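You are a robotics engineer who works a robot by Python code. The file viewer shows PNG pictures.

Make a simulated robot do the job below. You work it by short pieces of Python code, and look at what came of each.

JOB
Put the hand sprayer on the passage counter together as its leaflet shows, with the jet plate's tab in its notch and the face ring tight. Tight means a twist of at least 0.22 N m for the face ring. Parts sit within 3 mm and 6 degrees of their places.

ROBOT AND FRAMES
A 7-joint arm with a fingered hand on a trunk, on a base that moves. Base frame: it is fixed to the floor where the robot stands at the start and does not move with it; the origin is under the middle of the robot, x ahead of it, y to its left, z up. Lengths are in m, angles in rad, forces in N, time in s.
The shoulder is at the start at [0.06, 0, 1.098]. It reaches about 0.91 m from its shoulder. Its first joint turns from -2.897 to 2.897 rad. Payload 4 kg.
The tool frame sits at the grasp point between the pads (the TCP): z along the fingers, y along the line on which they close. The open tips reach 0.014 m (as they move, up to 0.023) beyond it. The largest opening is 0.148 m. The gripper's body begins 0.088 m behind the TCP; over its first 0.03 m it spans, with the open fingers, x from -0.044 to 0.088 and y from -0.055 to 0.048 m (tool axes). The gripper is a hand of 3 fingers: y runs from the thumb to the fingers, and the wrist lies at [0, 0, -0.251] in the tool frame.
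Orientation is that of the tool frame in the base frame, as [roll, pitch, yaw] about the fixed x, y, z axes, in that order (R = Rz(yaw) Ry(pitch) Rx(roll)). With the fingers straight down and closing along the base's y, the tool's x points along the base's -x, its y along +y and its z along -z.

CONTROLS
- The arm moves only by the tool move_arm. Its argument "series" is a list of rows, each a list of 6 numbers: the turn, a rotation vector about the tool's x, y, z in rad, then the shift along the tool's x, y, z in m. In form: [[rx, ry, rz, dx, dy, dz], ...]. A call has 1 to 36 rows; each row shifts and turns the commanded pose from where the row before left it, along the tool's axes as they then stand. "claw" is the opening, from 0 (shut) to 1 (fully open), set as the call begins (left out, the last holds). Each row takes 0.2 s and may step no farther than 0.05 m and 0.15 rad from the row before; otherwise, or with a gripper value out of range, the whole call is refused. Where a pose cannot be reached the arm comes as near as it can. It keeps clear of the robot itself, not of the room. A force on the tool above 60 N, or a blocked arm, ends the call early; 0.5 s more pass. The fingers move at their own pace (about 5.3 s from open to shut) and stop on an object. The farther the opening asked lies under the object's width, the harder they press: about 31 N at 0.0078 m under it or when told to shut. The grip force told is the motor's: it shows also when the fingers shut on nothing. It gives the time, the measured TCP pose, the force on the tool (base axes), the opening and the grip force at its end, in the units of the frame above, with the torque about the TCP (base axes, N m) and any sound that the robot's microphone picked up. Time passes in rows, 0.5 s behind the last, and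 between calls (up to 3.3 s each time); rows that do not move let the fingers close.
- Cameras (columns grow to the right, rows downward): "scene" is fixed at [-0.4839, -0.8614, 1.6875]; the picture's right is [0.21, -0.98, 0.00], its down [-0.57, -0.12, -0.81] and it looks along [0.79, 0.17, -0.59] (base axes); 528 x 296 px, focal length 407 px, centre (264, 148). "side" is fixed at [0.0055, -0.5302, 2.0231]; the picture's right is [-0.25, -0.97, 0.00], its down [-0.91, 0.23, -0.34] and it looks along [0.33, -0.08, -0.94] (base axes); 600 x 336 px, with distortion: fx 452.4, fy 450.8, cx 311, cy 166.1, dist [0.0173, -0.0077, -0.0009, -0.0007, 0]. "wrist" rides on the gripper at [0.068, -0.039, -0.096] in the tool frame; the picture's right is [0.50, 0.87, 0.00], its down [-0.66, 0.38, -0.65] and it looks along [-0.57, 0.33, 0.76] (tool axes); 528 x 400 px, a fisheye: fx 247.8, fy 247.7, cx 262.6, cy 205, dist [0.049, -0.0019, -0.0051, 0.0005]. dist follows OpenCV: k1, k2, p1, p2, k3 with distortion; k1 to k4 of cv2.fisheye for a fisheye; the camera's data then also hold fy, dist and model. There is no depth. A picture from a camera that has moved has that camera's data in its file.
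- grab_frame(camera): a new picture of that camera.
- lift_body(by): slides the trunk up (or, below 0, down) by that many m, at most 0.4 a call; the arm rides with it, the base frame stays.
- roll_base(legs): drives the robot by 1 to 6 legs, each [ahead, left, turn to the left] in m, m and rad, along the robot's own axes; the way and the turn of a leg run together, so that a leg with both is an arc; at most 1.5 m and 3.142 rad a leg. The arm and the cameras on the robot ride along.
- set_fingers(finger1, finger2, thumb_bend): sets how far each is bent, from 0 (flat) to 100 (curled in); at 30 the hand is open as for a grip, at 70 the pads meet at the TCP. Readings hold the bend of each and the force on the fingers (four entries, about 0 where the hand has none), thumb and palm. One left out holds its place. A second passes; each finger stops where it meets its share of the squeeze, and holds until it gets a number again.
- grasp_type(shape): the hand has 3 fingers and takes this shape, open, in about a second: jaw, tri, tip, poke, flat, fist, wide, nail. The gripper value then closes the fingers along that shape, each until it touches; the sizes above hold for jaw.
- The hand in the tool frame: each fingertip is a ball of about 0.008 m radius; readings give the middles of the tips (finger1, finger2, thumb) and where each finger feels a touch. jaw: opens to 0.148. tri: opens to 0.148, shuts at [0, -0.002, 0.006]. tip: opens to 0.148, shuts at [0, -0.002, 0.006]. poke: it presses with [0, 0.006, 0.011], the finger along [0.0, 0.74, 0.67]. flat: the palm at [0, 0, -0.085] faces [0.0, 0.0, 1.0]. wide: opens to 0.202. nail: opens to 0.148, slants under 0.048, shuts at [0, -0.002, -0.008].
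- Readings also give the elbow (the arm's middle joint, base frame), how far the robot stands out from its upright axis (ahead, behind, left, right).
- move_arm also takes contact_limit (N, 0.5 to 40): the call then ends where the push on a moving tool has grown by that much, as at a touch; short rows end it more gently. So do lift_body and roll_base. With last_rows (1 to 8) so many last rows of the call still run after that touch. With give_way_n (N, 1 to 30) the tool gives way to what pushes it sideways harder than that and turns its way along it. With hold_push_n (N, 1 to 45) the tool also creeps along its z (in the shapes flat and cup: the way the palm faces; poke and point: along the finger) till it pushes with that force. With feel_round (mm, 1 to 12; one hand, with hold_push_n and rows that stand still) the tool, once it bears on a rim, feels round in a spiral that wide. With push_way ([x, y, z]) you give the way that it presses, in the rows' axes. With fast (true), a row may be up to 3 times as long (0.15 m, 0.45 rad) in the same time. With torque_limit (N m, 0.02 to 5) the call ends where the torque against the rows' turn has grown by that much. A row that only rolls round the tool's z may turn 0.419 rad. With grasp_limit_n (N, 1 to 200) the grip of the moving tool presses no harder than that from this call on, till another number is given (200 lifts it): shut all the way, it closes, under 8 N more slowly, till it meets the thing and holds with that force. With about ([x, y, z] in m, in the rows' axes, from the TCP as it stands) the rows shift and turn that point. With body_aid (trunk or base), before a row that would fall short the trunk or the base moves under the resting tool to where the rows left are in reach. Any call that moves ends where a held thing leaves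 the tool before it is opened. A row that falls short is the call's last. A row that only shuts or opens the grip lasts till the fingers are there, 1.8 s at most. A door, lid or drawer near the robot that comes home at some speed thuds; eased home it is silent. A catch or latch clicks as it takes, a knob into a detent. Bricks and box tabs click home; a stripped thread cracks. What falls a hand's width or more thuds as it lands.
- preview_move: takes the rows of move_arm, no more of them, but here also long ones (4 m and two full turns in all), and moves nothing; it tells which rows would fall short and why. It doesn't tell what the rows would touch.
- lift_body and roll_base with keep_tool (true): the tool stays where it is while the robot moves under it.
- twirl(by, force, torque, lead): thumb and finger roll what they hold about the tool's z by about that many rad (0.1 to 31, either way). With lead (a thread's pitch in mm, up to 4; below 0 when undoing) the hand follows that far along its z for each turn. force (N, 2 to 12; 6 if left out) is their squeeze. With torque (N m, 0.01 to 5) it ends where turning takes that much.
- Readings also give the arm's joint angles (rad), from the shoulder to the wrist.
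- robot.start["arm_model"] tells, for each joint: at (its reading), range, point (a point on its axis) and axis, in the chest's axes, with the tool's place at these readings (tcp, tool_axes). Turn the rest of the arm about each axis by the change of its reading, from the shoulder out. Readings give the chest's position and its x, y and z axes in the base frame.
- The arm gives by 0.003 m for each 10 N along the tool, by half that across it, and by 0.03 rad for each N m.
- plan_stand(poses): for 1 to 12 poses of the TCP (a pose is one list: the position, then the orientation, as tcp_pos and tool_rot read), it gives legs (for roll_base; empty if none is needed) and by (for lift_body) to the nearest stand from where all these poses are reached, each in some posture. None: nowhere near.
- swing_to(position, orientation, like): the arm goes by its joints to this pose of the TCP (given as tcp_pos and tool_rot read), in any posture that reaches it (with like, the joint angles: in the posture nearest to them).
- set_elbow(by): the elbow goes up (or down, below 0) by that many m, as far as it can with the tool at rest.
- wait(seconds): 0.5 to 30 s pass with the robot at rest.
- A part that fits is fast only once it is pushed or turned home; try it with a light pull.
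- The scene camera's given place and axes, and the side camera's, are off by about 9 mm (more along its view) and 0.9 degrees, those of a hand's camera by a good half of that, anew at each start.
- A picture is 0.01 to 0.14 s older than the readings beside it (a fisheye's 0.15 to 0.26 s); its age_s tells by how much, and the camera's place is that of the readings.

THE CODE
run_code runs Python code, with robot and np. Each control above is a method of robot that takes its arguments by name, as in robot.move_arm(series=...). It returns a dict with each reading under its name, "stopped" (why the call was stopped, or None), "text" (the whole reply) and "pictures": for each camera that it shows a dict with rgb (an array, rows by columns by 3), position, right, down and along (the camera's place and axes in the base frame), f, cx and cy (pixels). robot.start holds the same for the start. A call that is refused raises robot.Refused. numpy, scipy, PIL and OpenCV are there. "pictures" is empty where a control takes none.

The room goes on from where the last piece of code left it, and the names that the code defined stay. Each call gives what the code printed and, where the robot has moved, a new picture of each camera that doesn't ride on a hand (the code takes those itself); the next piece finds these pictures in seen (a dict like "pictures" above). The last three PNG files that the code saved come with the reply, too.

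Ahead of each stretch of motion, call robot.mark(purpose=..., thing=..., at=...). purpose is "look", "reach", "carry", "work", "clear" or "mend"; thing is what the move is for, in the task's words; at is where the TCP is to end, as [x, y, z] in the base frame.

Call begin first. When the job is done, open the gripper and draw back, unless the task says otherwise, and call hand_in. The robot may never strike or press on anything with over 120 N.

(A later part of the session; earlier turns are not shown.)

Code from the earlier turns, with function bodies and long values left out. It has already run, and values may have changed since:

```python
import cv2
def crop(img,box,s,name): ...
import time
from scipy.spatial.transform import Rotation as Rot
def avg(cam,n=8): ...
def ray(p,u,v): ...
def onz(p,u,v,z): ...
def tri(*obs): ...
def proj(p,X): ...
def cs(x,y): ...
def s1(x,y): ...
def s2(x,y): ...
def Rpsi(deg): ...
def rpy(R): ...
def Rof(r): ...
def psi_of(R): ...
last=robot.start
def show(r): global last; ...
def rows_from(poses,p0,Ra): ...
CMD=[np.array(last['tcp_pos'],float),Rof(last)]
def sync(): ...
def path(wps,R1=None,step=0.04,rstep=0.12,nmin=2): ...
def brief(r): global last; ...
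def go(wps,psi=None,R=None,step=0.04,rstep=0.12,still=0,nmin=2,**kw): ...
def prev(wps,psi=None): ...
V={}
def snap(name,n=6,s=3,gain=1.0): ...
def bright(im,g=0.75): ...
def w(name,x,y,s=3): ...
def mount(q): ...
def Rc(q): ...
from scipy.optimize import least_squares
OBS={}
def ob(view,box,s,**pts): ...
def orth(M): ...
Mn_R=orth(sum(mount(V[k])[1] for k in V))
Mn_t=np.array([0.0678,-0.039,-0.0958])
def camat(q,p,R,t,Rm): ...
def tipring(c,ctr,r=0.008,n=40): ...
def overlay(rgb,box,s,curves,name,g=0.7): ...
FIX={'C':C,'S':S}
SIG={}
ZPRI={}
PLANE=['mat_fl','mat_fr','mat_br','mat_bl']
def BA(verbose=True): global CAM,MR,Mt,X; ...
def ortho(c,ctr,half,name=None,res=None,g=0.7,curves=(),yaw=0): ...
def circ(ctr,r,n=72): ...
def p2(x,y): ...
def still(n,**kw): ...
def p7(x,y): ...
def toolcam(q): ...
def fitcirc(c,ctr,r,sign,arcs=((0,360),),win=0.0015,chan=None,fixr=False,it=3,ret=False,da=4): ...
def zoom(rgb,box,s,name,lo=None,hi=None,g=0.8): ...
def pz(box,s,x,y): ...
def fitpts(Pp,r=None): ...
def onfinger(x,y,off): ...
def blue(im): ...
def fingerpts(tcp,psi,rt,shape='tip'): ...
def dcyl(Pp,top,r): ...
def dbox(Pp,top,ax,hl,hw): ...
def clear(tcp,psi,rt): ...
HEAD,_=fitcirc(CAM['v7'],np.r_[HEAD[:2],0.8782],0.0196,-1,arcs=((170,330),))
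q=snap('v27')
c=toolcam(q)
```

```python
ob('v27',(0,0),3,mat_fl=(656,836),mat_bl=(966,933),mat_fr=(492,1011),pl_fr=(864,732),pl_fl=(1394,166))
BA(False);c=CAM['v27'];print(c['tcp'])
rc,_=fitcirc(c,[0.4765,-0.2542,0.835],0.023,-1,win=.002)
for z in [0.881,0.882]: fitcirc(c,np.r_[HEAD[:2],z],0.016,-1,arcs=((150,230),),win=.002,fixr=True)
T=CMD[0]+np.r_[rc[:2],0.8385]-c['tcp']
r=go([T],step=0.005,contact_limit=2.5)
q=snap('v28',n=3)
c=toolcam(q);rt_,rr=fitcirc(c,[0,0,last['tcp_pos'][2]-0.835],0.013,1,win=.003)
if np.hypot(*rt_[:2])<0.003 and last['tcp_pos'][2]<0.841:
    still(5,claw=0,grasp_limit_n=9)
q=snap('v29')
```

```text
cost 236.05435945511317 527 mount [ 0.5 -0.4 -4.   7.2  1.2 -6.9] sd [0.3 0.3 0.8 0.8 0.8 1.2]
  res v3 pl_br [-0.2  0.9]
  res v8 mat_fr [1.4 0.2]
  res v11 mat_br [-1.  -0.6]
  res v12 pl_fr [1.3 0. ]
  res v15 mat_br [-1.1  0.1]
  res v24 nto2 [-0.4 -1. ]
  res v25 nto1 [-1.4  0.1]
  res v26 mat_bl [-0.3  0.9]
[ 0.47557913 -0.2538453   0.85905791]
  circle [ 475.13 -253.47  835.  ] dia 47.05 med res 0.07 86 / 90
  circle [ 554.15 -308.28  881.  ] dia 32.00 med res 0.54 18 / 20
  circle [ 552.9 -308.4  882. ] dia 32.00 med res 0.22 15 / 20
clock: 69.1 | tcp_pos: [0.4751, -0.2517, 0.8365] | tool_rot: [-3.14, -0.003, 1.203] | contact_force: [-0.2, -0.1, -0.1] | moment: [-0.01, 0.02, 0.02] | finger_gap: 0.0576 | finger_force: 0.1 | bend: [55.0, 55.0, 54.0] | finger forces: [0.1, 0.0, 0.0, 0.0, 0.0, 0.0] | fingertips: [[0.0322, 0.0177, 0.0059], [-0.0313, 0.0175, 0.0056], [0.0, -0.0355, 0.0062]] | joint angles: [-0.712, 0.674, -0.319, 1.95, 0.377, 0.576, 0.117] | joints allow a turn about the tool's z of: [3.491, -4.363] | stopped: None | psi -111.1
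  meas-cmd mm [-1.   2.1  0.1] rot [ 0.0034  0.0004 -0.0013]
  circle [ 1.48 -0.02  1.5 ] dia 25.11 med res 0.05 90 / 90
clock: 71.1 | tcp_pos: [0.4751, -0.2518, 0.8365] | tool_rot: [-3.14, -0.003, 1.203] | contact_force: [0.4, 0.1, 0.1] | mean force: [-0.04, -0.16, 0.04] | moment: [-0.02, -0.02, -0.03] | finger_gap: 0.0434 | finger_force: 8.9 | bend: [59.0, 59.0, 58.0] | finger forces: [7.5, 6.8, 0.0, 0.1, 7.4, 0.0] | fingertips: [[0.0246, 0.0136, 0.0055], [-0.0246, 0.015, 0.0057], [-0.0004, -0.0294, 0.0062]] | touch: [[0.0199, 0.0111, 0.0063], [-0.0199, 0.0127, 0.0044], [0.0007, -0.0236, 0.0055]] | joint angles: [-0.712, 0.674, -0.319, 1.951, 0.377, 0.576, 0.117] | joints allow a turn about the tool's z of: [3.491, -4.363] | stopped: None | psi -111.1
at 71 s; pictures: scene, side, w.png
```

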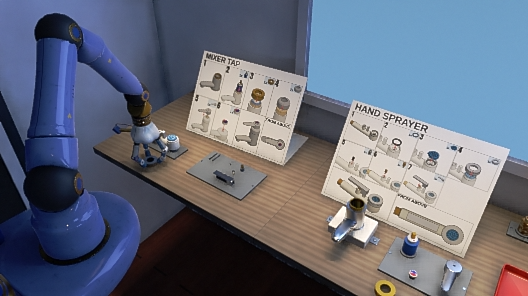

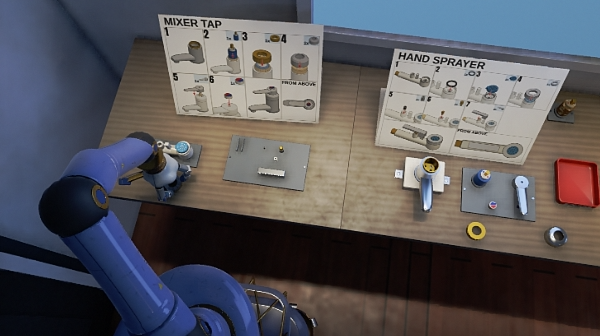

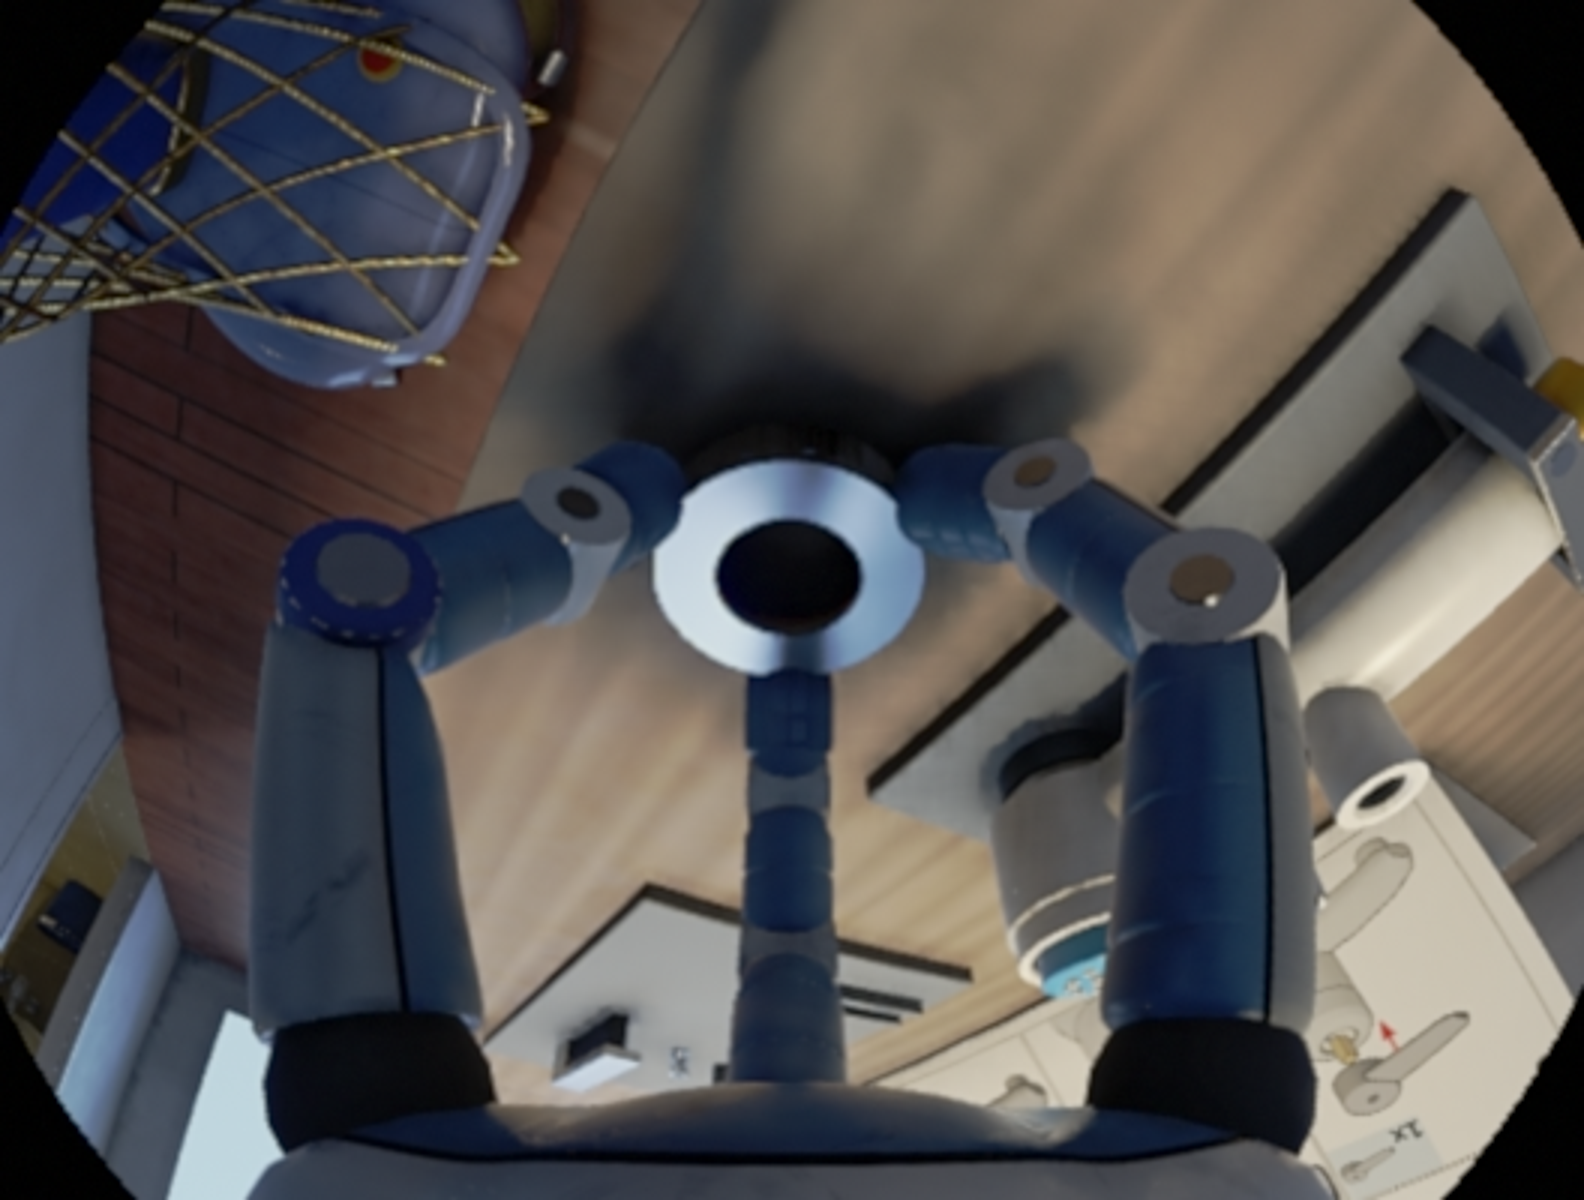

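```python
ob('v29',(0,0),3,mat_fl=(646,895),mat_bl=(973,981),pl_fr=(868,794),pl_fl=(1470,196),bore=(1382,794))
SIG[('v29','bore')]=.6
BA(False);c=CAM['v29'];print(c['tcp'],X['bore'],c['R'][:,2])
HEAD,_=fitcirc(CAM['v7'],np.r_[HEAD[:2],0.8782],0.0196,-1,arcs=((170,330),))
ZR=c['tcp'][2]-0.835
rt_,_=fitcirc(toolcam(V['v29']),[0,0,ZR],0.0127,1,win=.002)
CMD[0]=c['tcp'].copy();CMD[1]=c['R'].copy()
T=np.r_[HEAD[:2],0.904]
robot.mark(purpose='carry',thing='face ring',at=[0.553,-0.306,0.892])
go([CMD[0]+[0,0,0.03],CMD[0]+[0.012,-0.010,0.072],T+[-0.018,0.010,0.013],T],-111,step=0.025)
q=snap('v30',n=8)
zoom(q['rgb'],(200,95,335,230),8,'a.png',g=.6)
```

```text
cost 246.0219610862659 543 mount [ 0.5 -0.5 -4.   7.   1.2 -7.1] sd [0.3 0.3 0.8 0.8 0.8 1.2]
  res v3 pl_br [-0.2  0.9]
  res v8 mat_fr [1.4 0.2]
  res v11 mat_br [-1.  -0.6]
  res v12 pl_fr [ 1.3 -0. ]
  res v15 mat_br [-1.1  0.1]
  res v24 nto2 [-0.4 -1. ]
  res v25 nto1 [-1.4  0.1]
  res v26 mat_bl [-0.3  1. ]
[ 0.47559017 -0.25351324  0.83751588] [ 0.57797396 -0.24723301  0.87961811] [-9.92727788e-04  2.52489436e-03 -9.99996320e-01]
  circle [ 553.08 -305.75  878.2 ] dia 39.30 med res 0.05 40 / 40
  circle [-0.48  0.29  2.52] dia 25.69 med res 0.06 90 / 90
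clock: 73.1 | tcp_pos: [0.5523, -0.3058, 0.904] | tool_rot: [-3.137, -0.005, 1.211] | contact_force: [0.2, -0.2, 0.4] | moment: [-0.01, -0.01, 0.01] | finger_gap: 0.0434 | finger_force: 9.0 | bend: [59.0, 59.0, 58.0] | finger forces: [7.0, 6.6, 0.1, 0.0, 7.6, 0.1] | fingertips: [[0.0247, 0.0131, 0.0044], [-0.0246, 0.015, 0.0057], [-0.0004, -0.0294, 0.0062]] | touch: [[0.0216, 0.0097, 0.0058], [-0.0198, 0.0127, 0.0052], [-0.0001, -0.0233, 0.0063]] | joint angles: [-0.618, 0.712, -0.394, 1.604, 0.333, 0.895, 0.068] | joints allow a turn about the tool's z of: [3.491, -4.014] | stopped: None | psi -110.6
  meas-cmd mm [-0.8 -0.1  0. ] rot [0.0063 0.0025 0.0067]
at 73 s; pictures: scene, side, w.png, a.png
```

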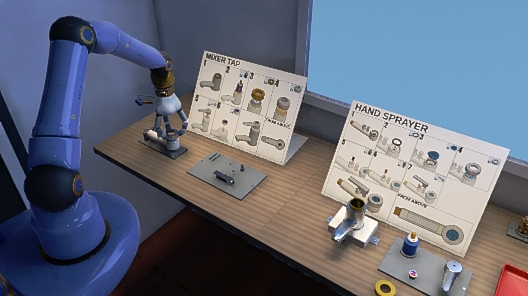

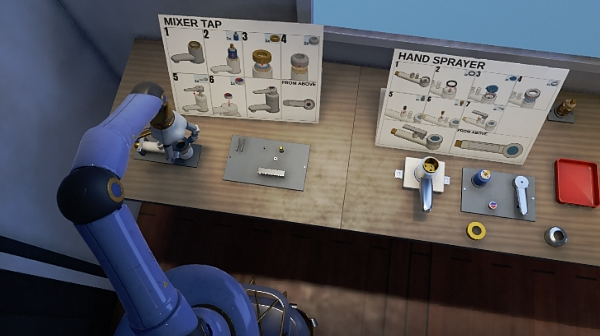

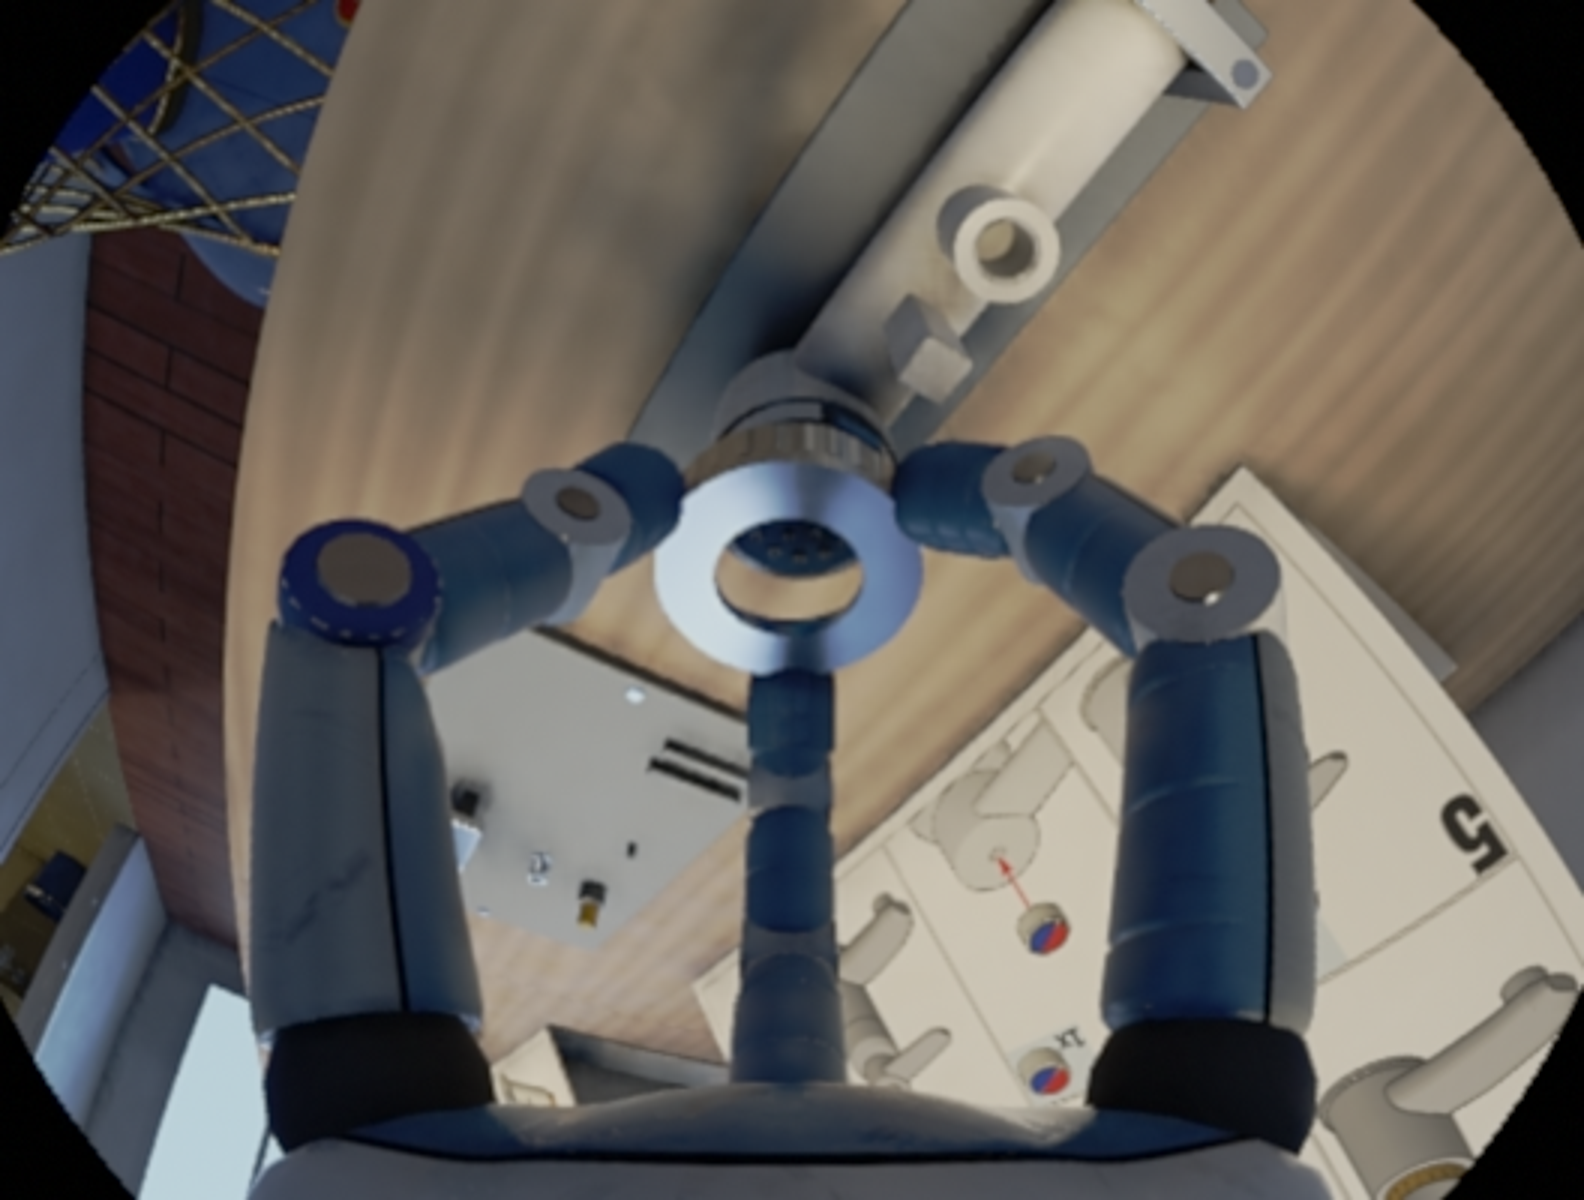

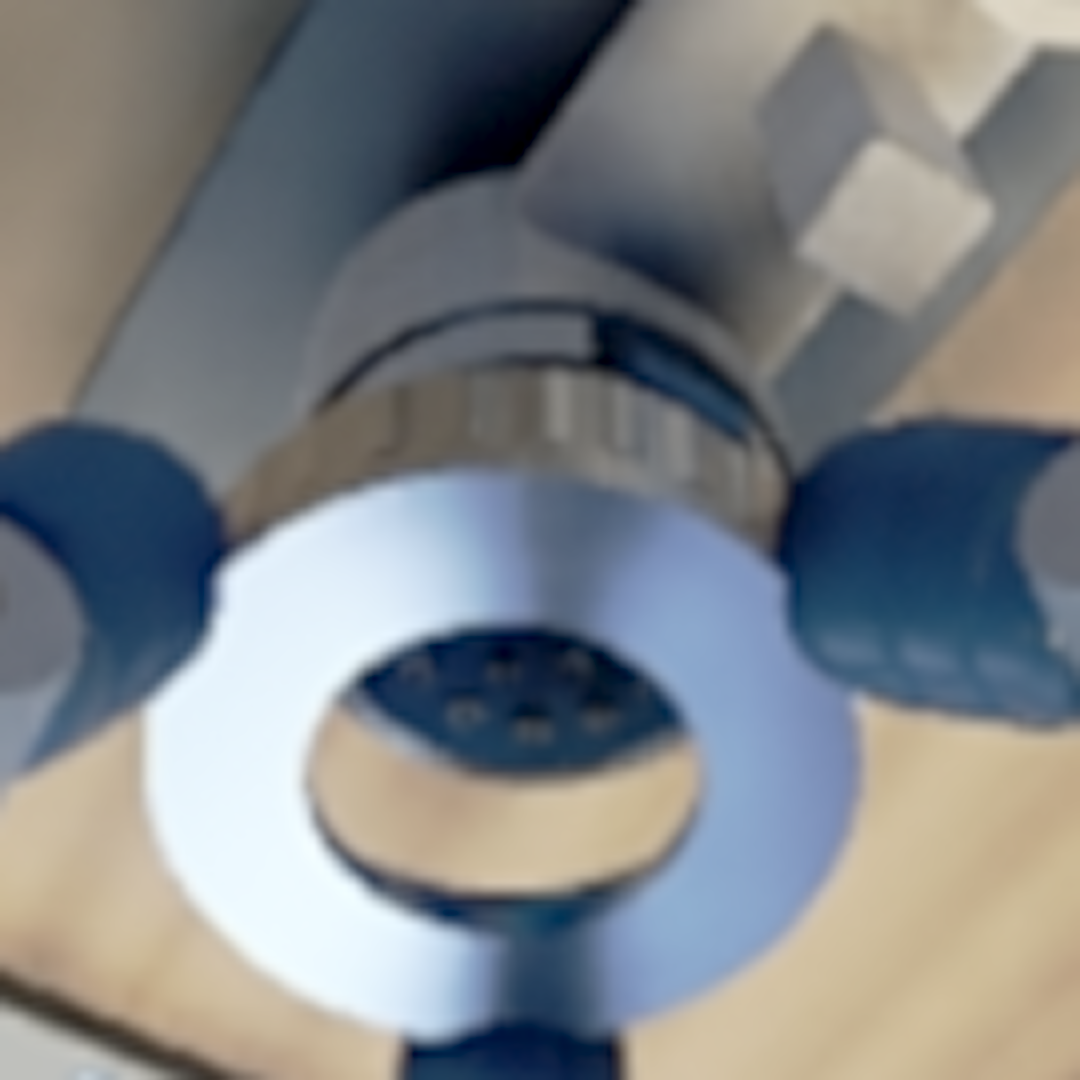

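```python
ob('v30',(0,0),3,scr_l=(635,695),plunger=(588,925),bore=(1007,250),mat_br=(594,950),scr_r=(484,912))
ob('v30',(200,95),8,post=(896,228))
BA(False);c=CAM['v30'];print(c['tcp'],X['bore'],X['post'],c['R'][:,2],psi_of(c['R']))
HEAD,_=fitcirc(CAM['v7'],np.r_[HEAD[:2],0.8782],0.0196,-1,arcs=((170,330),))
rt_,_=fitcirc(toolcam(V['v30']),[0,0,ZR],0.0235,-1,arcs=((-60,0),(135,165)),win=.002)
rp=c['tcp']+c['R']@[-0.0003,0.0001,0.015];print(rp,(HEAD-rp)*1e3)
AX=np.array([np.cos(np.radians(67)),np.sin(np.radians(67))])
for ps in [-104,-108,-111,-114,-172,-175,-178,-182]:
    o=[]
    for rt in (29,33):
        Pp,rr=fingerpts(np.r_[HEAD[:2],0.887],ps,rt);o.append(((dbox(Pp,X['post'],AX,.005,.005)-rr).min()*1e3).round(1))
    print(ps,o)
overlay(c['rgb'],(200,95,335,230),8,[proj(c,circ(HEAD,.0196)),proj(c,circ(HEAD-[0,0,.0065],.021)),proj(c,circ(np.r_[HEAD[:2],.882],.016))],'a.png')
```

```text
cost 271.8047646866562 561 mount [ 0.8 -0.5 -4.1  7.   0.9 -6.6] sd [0.3 0.3 0.8 0.8 0.8 1.2]
  res v3 pl_br [-0.2  0.9]
  res v8 mat_fr [1.4 0.2]
  res v11 mat_br [-0.9 -0.7]
  res v12 pl_fr [ 1.4 -0. ]
  res v15 mat_br [-1.2  0.1]
  res v24 nto2 [-0.5 -1. ]
  res v25 nto1 [-1.4  0.1]
  res v26 mat_bl [-0.3  1. ]
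[ 0.55051199 -0.30522775  0.90681347] [ 0.5782052  -0.24723446  0.8795486 ] [ 0.56924957 -0.26884552  0.8894535 ] [-0.00353645  0.00376105 -0.99998667] -110.81337053562658
  circle [ 553.3  -305.67  878.2 ] dia 39.33 med res 0.05 40 / 40
  circle [-0.53  0.3   2.52] dia 47.45 med res 0.10 20 / 23
[ 0.55044581 -0.30548728  0.89181253] [  2.8570898   -0.18261337 -13.61252605]
-104 [np.float64(-1.0), np.float64(-0.7)]
-108 [np.float64(1.5), np.float64(1.7)]
-111 [np.float64(3.3), np.float64(3.5)]
-114 [np.float64(5.0), np.float64(5.3)]
-172 [np.float64(5.5), np.float64(5.8)]
-175 [np.float64(3.8), np.float64(4.0)]
-178 [np.float64(2.0), np.float64(2.2)]
-182 [np.float64(-0.4), np.float64(-0.2)]
at 73 s; pictures: a.png
```

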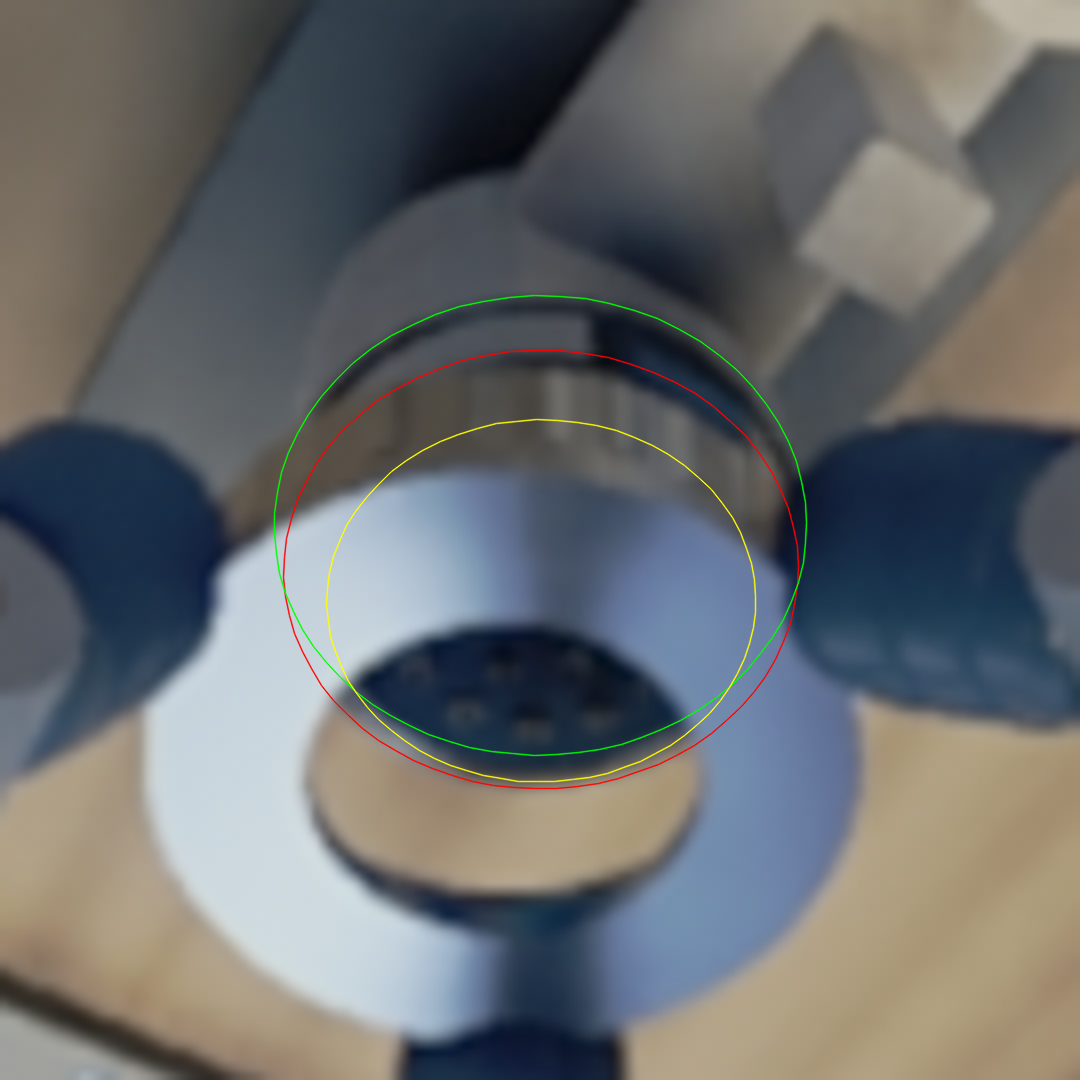

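```python
q=V['v30'];print(q['position']-q['R']@Mn_t)
CMD[0]=c['tcp'].copy();CMD[1]=c['R'].copy()
B=CMD[0]+[0.0026,-0.0002,0]
go([np.r_[B[:2],0.898]],-111,step=0.006)
q=snap('v31',n=6);print(q['position']-q['R']@Mn_t)
zoom(q['rgb'],(200,95,335,230),8,'a.png',g=.6)
```

```text
[ 0.55328858 -0.30548492  0.9047841 ]
clock: 73.7 | tcp_pos: [0.5539, -0.3061, 0.8977] | tool_rot: [3.133, -0.001, 1.208] | contact_force: [-0.5, 0.1, 0.2] | moment: [-0.02, -0.01, -0.01] | finger_gap: 0.0434 | finger_force: 9.1 | bend: [59.0, 59.0, 58.0] | finger forces: [7.2, 6.7, 0.0, 0.1, 7.8, 0.0] | fingertips: [[0.0254, 0.0137, 0.0045], [-0.0253, 0.0143, 0.005], [-0.0004, -0.0294, 0.0062]] | touch: [[0.0204, 0.0107, 0.0056], [-0.021, 0.0108, 0.0045], [0.0007, -0.024, 0.0062]] | joint angles: [-0.62, 0.726, -0.391, 1.611, 0.337, 0.864, 0.07] | joints allow a turn about the tool's z of: [3.491, -4.014] | stopped: None | psi -110.8
  meas-cmd mm [ 0.8 -0.7 -0.3] rot [-0.0021 -0.0084  0.0037]
[ 0.55480201 -0.30502982  0.89607089]
at 74 s; pictures: scene, side, w.png, a.png
```

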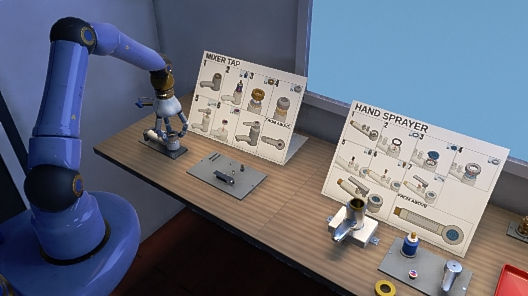

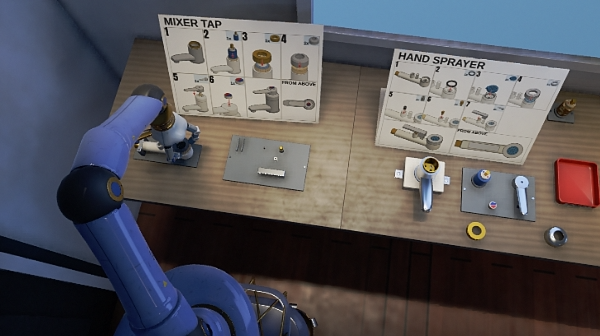

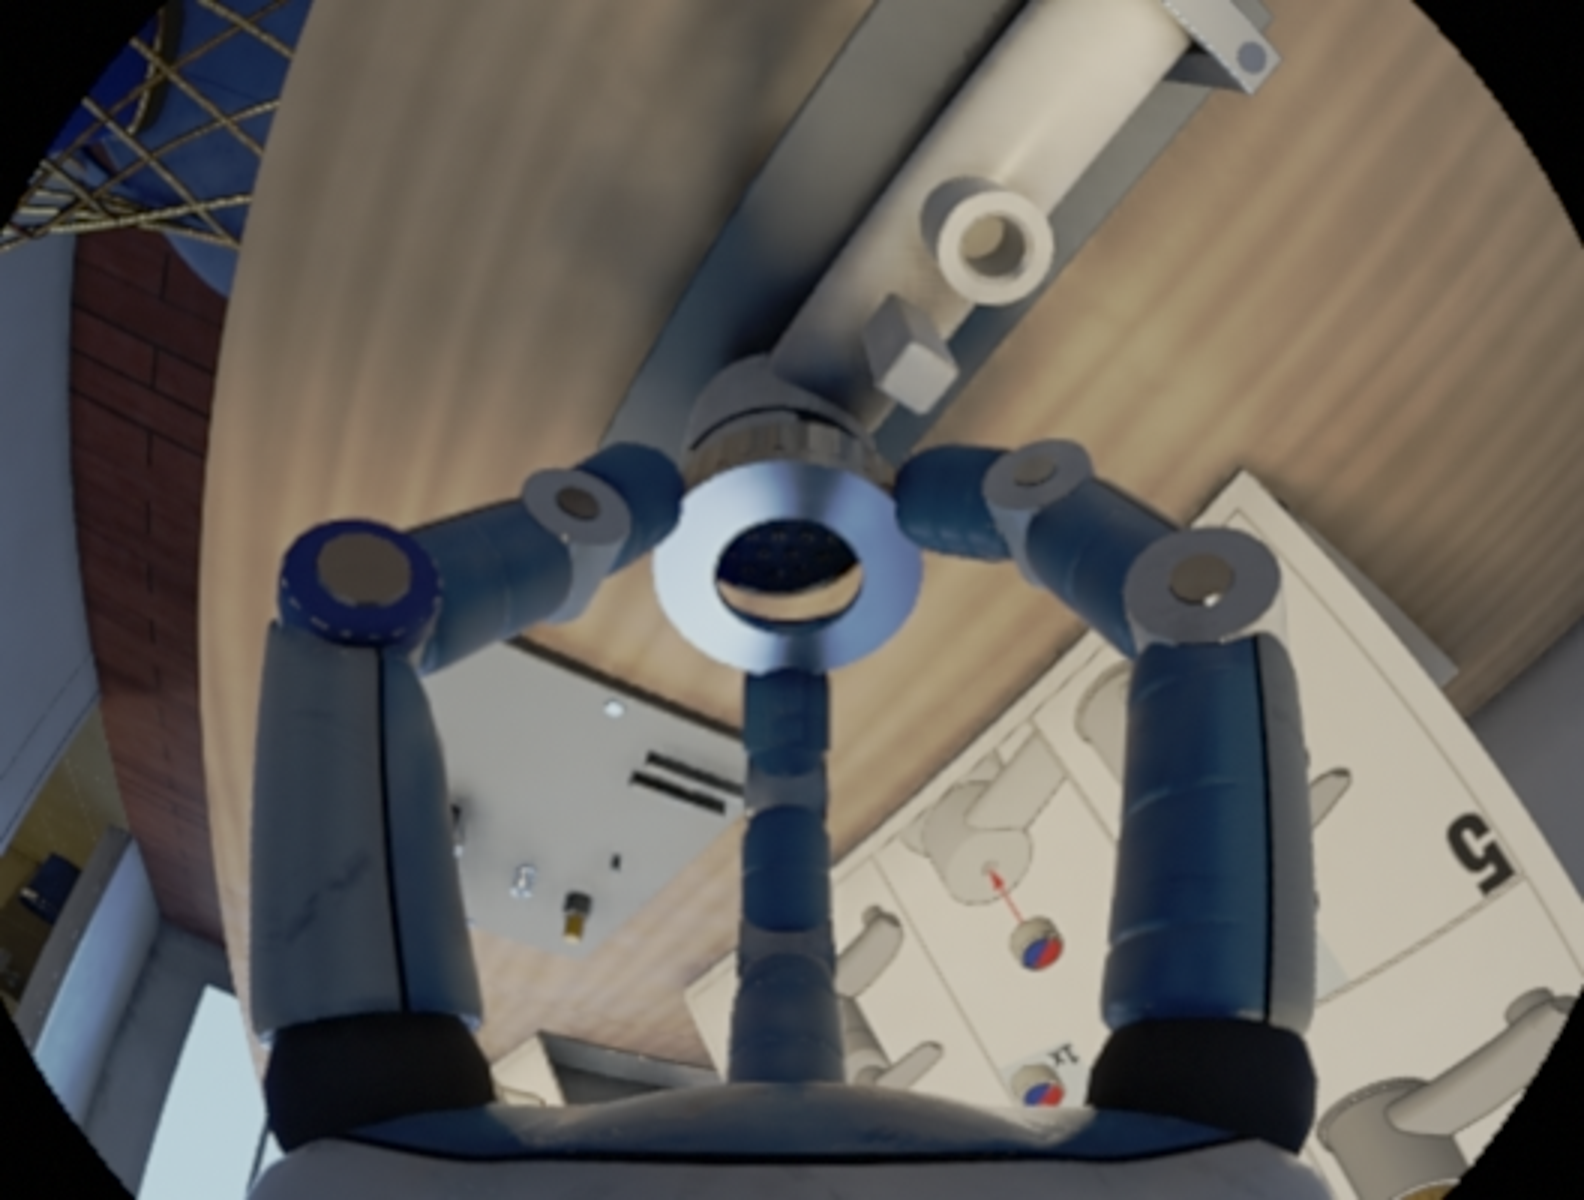

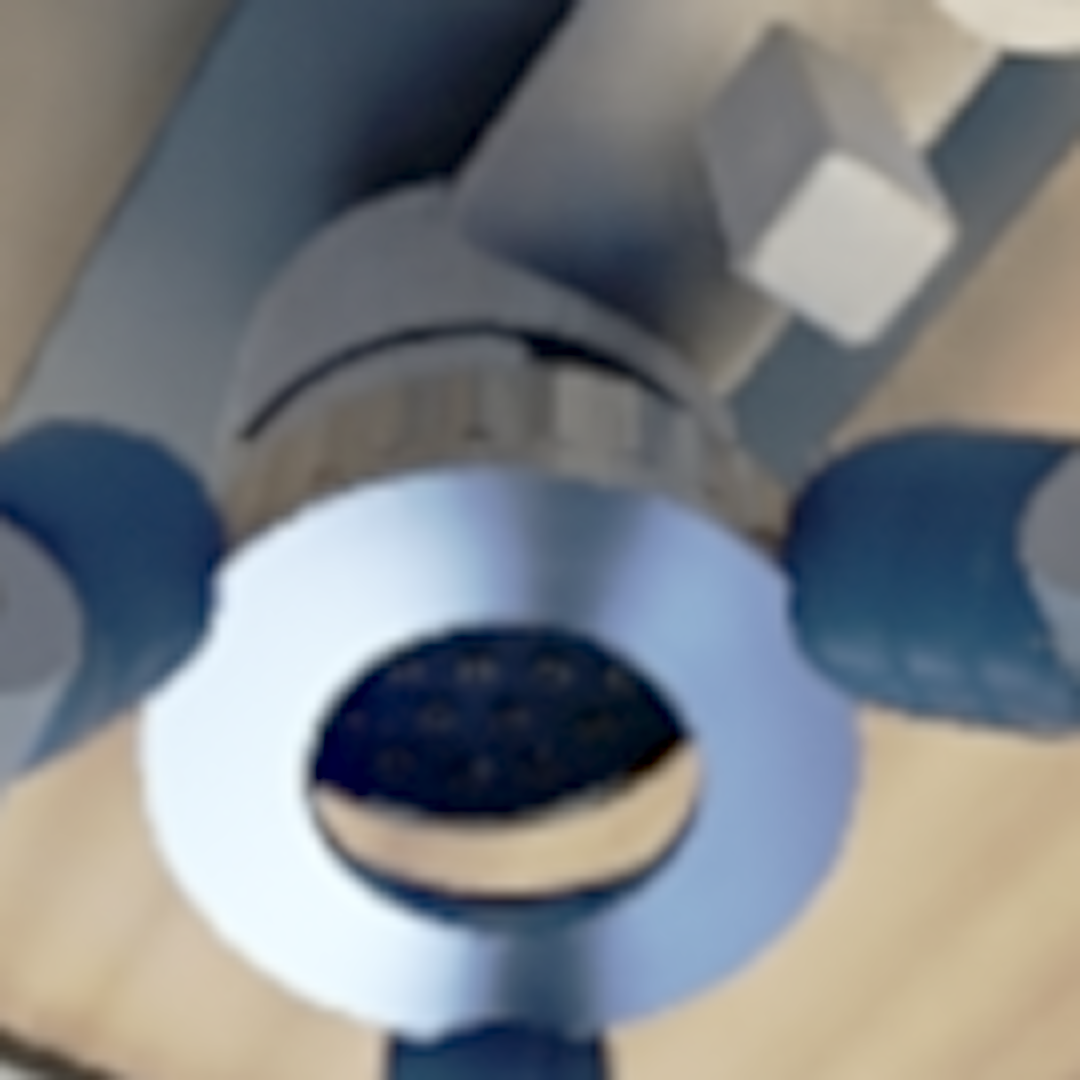

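```python
import inspect
VS={'v30':0.005,'v1':0.0014,'v2':0.0014,'v7':0.0012,'v27':0.0014,'v11':0.001,'v26':0.001,'v3':0.001}
def BA(verbose=False):
    global CAM,X,Mt,MR
    vs=[v for v in V if any(a==v for a,b in OBS)]
    cnt={}
    for v,k in OBS: cnt[k]=cnt.get(k,0)+1
    ks=[k for k in cnt if cnt[k]>1]
    allv={**V,**FIX}
    x0=np.r_[np.zeros(6+6*len(vs)+12),np.concatenate([X[k] if k in X else tri(*[(allv[v],*OBS[(v,k)]) for v in allv if (v,k) in OBS])[0] for k in ks])]
    byv={v:[k for k in ks if (v,k) in OBS] for v in vs+list(FIX)}
    Rq={v:orth(Rc(V[v])) for v in vs}
    def unpack(x):
        t=Mn_t+x[:3];Rm=Rot.from_rotvec(x[3:6]).as_matrix()@Mn_R;cams={};res=[x[:3]/0.003,x[3:6]/0.006]
        for i,v in enumerate(vs):
            d=x[6+6*i:12+6*i];q=V[v];p=q['tcp']+d[:3];R=cv2.Rodrigues(d[3:])[0]@q['R'];sg=VS.get(v,0.0007)
            cams[v]=camat(q,p,R,t,Rm)
            res+=[d[:3]/sg,d[3:]/(sg*2.4),(p+R@Mn_t-q['position'])/sg,cv2.Rodrigues(R@Mn_R@Rq[v].T)[0].ravel()/(sg*2.4)]
        o=6+6*len(vs)
        for i,v in enumerate(FIX):
            d=x[o+6*i:o+6+6*i];c=dict(FIX[v]);c['position']=c['position']+d[:3];c['right'],c['down'],c['along']=(Rot.from_rotvec(d[3:]).as_matrix()@Rc(FIX[v])).T;cams[v]=c
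            res+=[d[:3]/0.009,d[3:]/0.012]
        return t,Rm,cams,dict(zip(ks,x[o+12:].reshape(-1,3))),res
    def f(x):
        t,Rm,cams,Xs,res=unpack(x)
        for v,kk in byv.items():
            if kk: res.append(((proj(cams[v],[Xs[k] for k in kk])-[OBS[(v,k)] for k in kk])/np.array([SIG.get((v,k),0.35) for k in kk])[:,None]).ravel())
        zs=np.array([Xs[k][2] for k in PLANE]);res.append((zs-zs.mean())/0.0002)
        for k,(z,sg) in ZPRI.items(): res.append([(Xs[k][2]-z)/sg])
        return np.concatenate(res)
    s=least_squares(f,x0,x_scale=0.001,loss='soft_l1',f_scale=2,max_nfev=8,diff_step=None)
    Mt,MR,CAM,X,_=unpack(s.x)
    print('cost %.0f'%s.cost,len(s.fun)-len(s.x),'mount',(s.x[:6]*1e3).round(1))
    for (v,k),uv in OBS.items():
        if k in X:
            e=proj(CAM[v],X[k])[0]-uv
            if np.abs(e).max()>(0.8 if v==vs[-1] else 1.5): print('  res',v,k,e.round(1))
ob('v31',(0,0),3,scr_l=(613,709),plunger=(572,940),bore=(996,246),mat_br=(580,960))
ob('v31',(200,95),8,post=(849,249))
t=time.time();BA();print(time.time()-t);c=CAM['v31'];print(c['tcp'],X['bore'],X['post'],c['R'][:,2],psi_of(c['R']))
HEAD,_=fitcirc(CAM['v7'],np.r_[HEAD[:2],0.8782],0.0196,-1,arcs=((170,330),))
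rt_,_=fitcirc(toolcam(V['v31']),[0,0,ZR],0.0235,-1,arcs=((-60,0),(135,165)),win=.002)
rp=c['tcp']+c['R']@[-0.0003,0.0001,0.015];print(rp,(HEAD-rp)*1e3)
overlay(c['rgb'],(200,95,335,230),8,[proj(c,circ(HEAD,.0196)),proj(c,circ(HEAD-[0,0,.0065],.021)),proj(c,circ(np.r_[HEAD[:2],.882],.016))],'a.png')
```

```text
cost 563 577 mount [ 1.  -0.4 -3.4  3.  -0.1 -3. ]
  res C mat_fl [-0.2  2.7]
  res C mat_fr [0.4 2.8]
  res C mat_br [0.4 2.5]
  res C mat_bl [-0.7  2.2]
  res C seal [0.1 3.3]
  res C jet [0.3 2.9]
  res C plunger [0.3 2.9]
  res C spring [0.4 2.8]
  res C head [-0.7  2.8]
  res C bore [-0.2  2.9]
  res C post [0.3 2.9]
  res C pl_fr [-0.7  2.6]
  res C pl_br [-0.   2.4]
  res C pl_fl [-0.4  2.7]
  res v4 mat_fl [0.1 1.5]
  res v12 mat_br [-1.9 -0.8]
  res v12 pl_fr [1.9 0.6]
  res v15 mat_br [-2.   0.5]
  res v31 bore [-0.   1.4]
  res v31 post [-0.   1.5]
2.5371322631835938
[ 0.55490595 -0.30629121  0.89729849] [ 0.5784225  -0.24784982  0.87947172] [ 0.56946566 -0.26913816  0.88899342] [ 0.00840328 -0.00223512 -0.99996219] -110.76599595151504
  circle [ 553.62 -305.6   878.2 ] dia 39.11 med res 0.05 40 / 40
  circle [ 0.5  -0.13  2.52] dia 45.91 med res 0.19 23 / 23
[ 0.55501914 -0.30664071  0.88229965] [-1.40052227  1.03707601 -4.09965475]
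at 74 s; pictures: a.png
```

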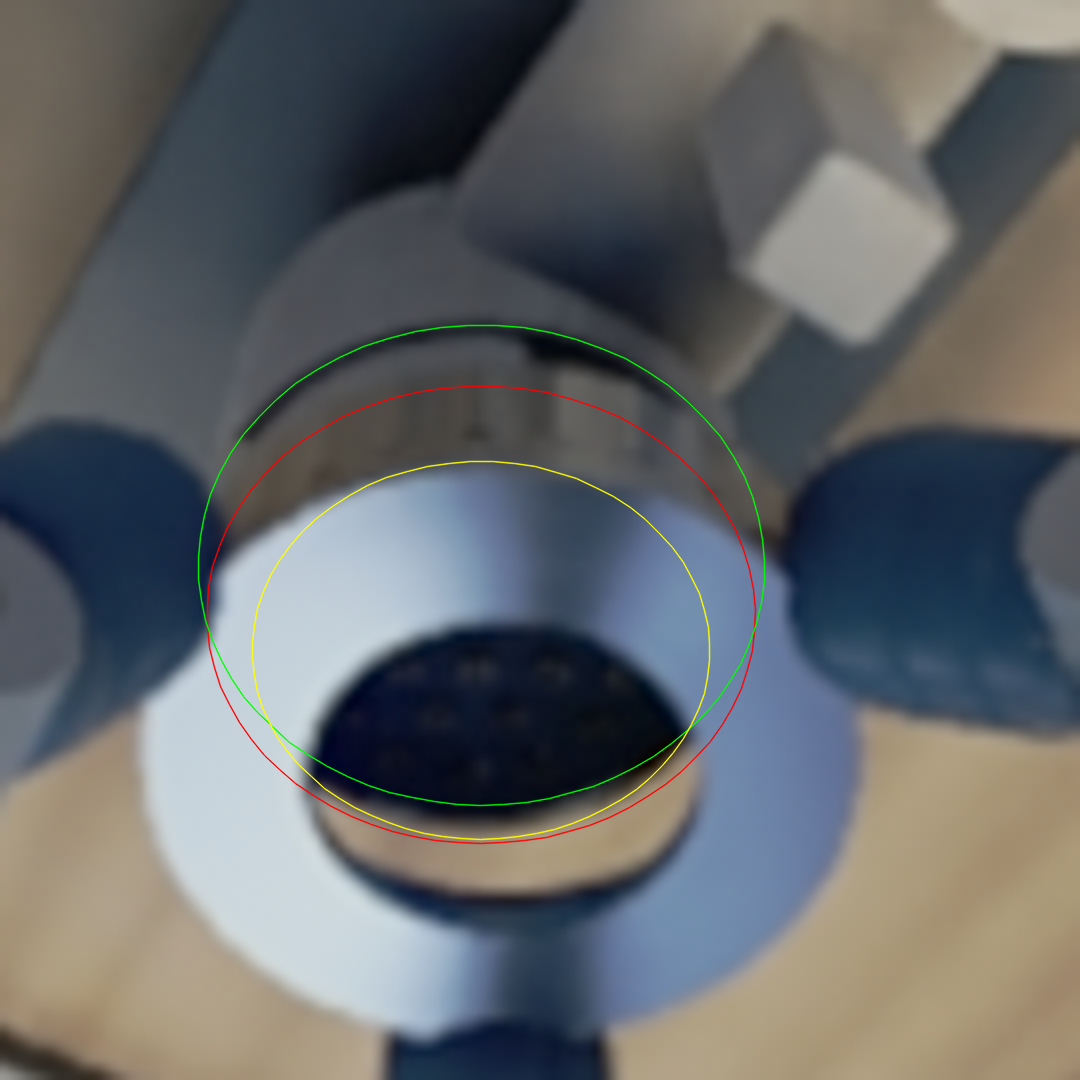

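```python
_ls=least_squares
def least_squares(f,x0,**kw):
    if kw.get('max_nfev')==8: kw['max_nfev']=60;kw['ftol']=1e-5
    return _ls(f,x0,**kw)
t=time.time();BA();print(time.time()-t);c=CAM['v31'];print(c['tcp'],X['bore'],X['post'],c['R'][:,2],psi_of(c['R']))
HEAD,_=fitcirc(CAM['v7'],np.r_[HEAD[:2],0.8782],0.0196,-1,arcs=((170,330),));print(X['nto1'],X['nto2'])
rt_,_=fitcirc(toolcam(V['v29']),[0,0,ZR],0.0127,1,win=.002)
rp=c['tcp']+c['R']@[-0.0002,0.0001,0.015];print(rp,(HEAD-rp)*1e3)
overlay(c['rgb'],(215,115,315,215),9,[proj(c,circ(HEAD,.0196)),proj(c,circ(HEAD-[0,0,.0065],.021))],'a.png')
```

```text
cost 230 577 mount [ 0.3 -0.5 -3.9  6.6  1.2 -7.4]
6.034005403518677
[ 0.5549425  -0.30637467  0.897255  ] [ 0.57772284 -0.24737972  0.87955083] [ 0.56876764 -0.268996    0.88925818] [ 0.00794103 -0.00286096 -0.99996438] -110.77916808020211
  circle [ 552.86 -305.84  878.2 ] dia 39.30 med res 0.05 40 / 40
[ 0.55315224 -0.28660473  0.87836613] [ 0.5666788  -0.29254976  0.87787959]
  circle [-0.63  0.32  2.52] dia 25.65 med res 0.06 90 / 90
[ 0.55508415 -0.30664005  0.88225635] [-2.22472     0.7954007  -4.05635199]
at 74 s; pictures: a.png
```

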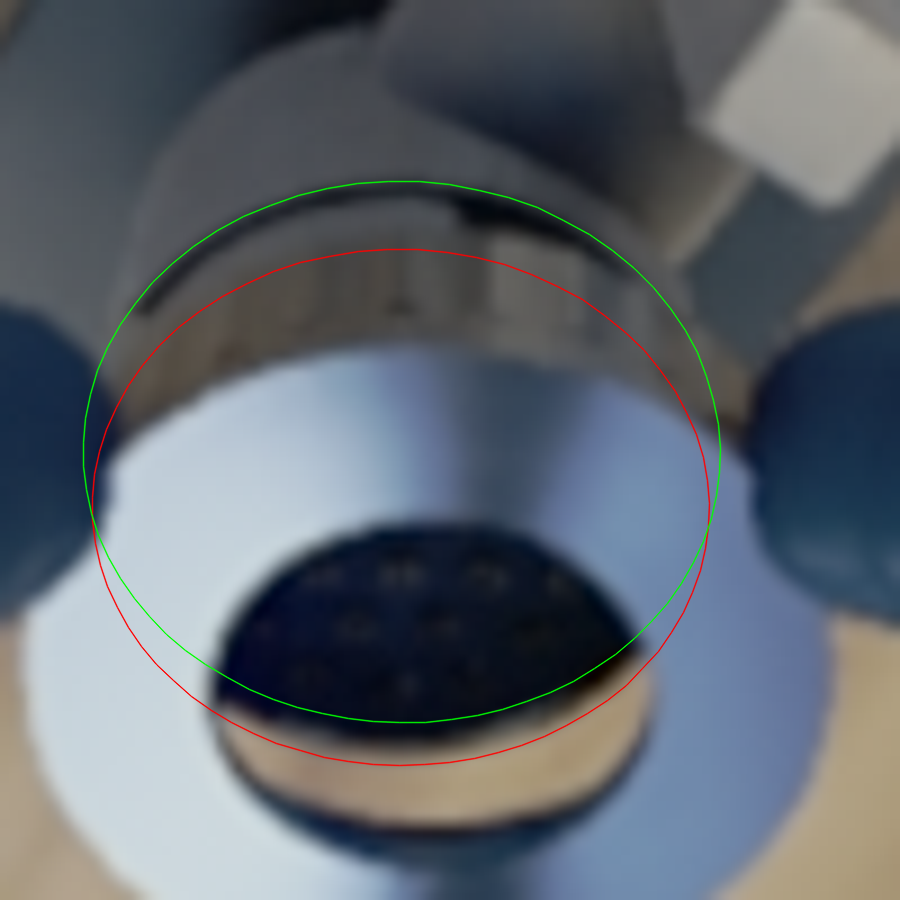

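```python
B=CMD[0]+[-0.0020,0.001,0]
go([B+[0,0,-0.002],B+[0,0,-0.010]],step=0.0012,contact_limit=3)
q=snap('v32',n=6);print(q['position']-q['R']@Mn_t)
zoom(q['rgb'],(200,95,335,230),8,'a.png',g=.6)
```

```text
clock: 75.7 | tcp_pos: [0.5533, -0.304, 0.8916] | tool_rot: [3.133, -0.002, 1.208] | contact_force: [-2.3, -1.3, -1.4] | moment: [0.1, -0.01, -0.05] | finger_gap: 0.044 | finger_force: 9.4 | bend: [59.0, 59.0, 58.0] | finger forces: [7.4, 7.1, 0.0, 0.1, 8.7, 0.1] | fingertips: [[0.0244, 0.0148, 0.0047], [-0.0253, 0.0143, 0.005], [-0.0004, -0.0294, 0.0062]] | touch: [[0.02, 0.0104, 0.0055], [-0.0208, 0.0104, 0.005], [0.001, -0.0246, 0.0066]] | joint angles: [-0.618, 0.73, -0.387, 1.623, 0.339, 0.85, 0.066] | joints allow a turn about the tool's z of: [3.491, -4.014] | stopped in row 8: the force on the tool changed by as much as was asked; the commanded pose now lies on the row's line, as far along as the tool got | stopped: stopped in row 8: the force on the tool changed by as much as was asked; the commanded pose now lies on the row's line, as far along as the tool got | psi -110.8
[ 0.55283592 -0.30584048  0.89080324]
at 76 s; pictures: scene, side, w.png, a.png
```

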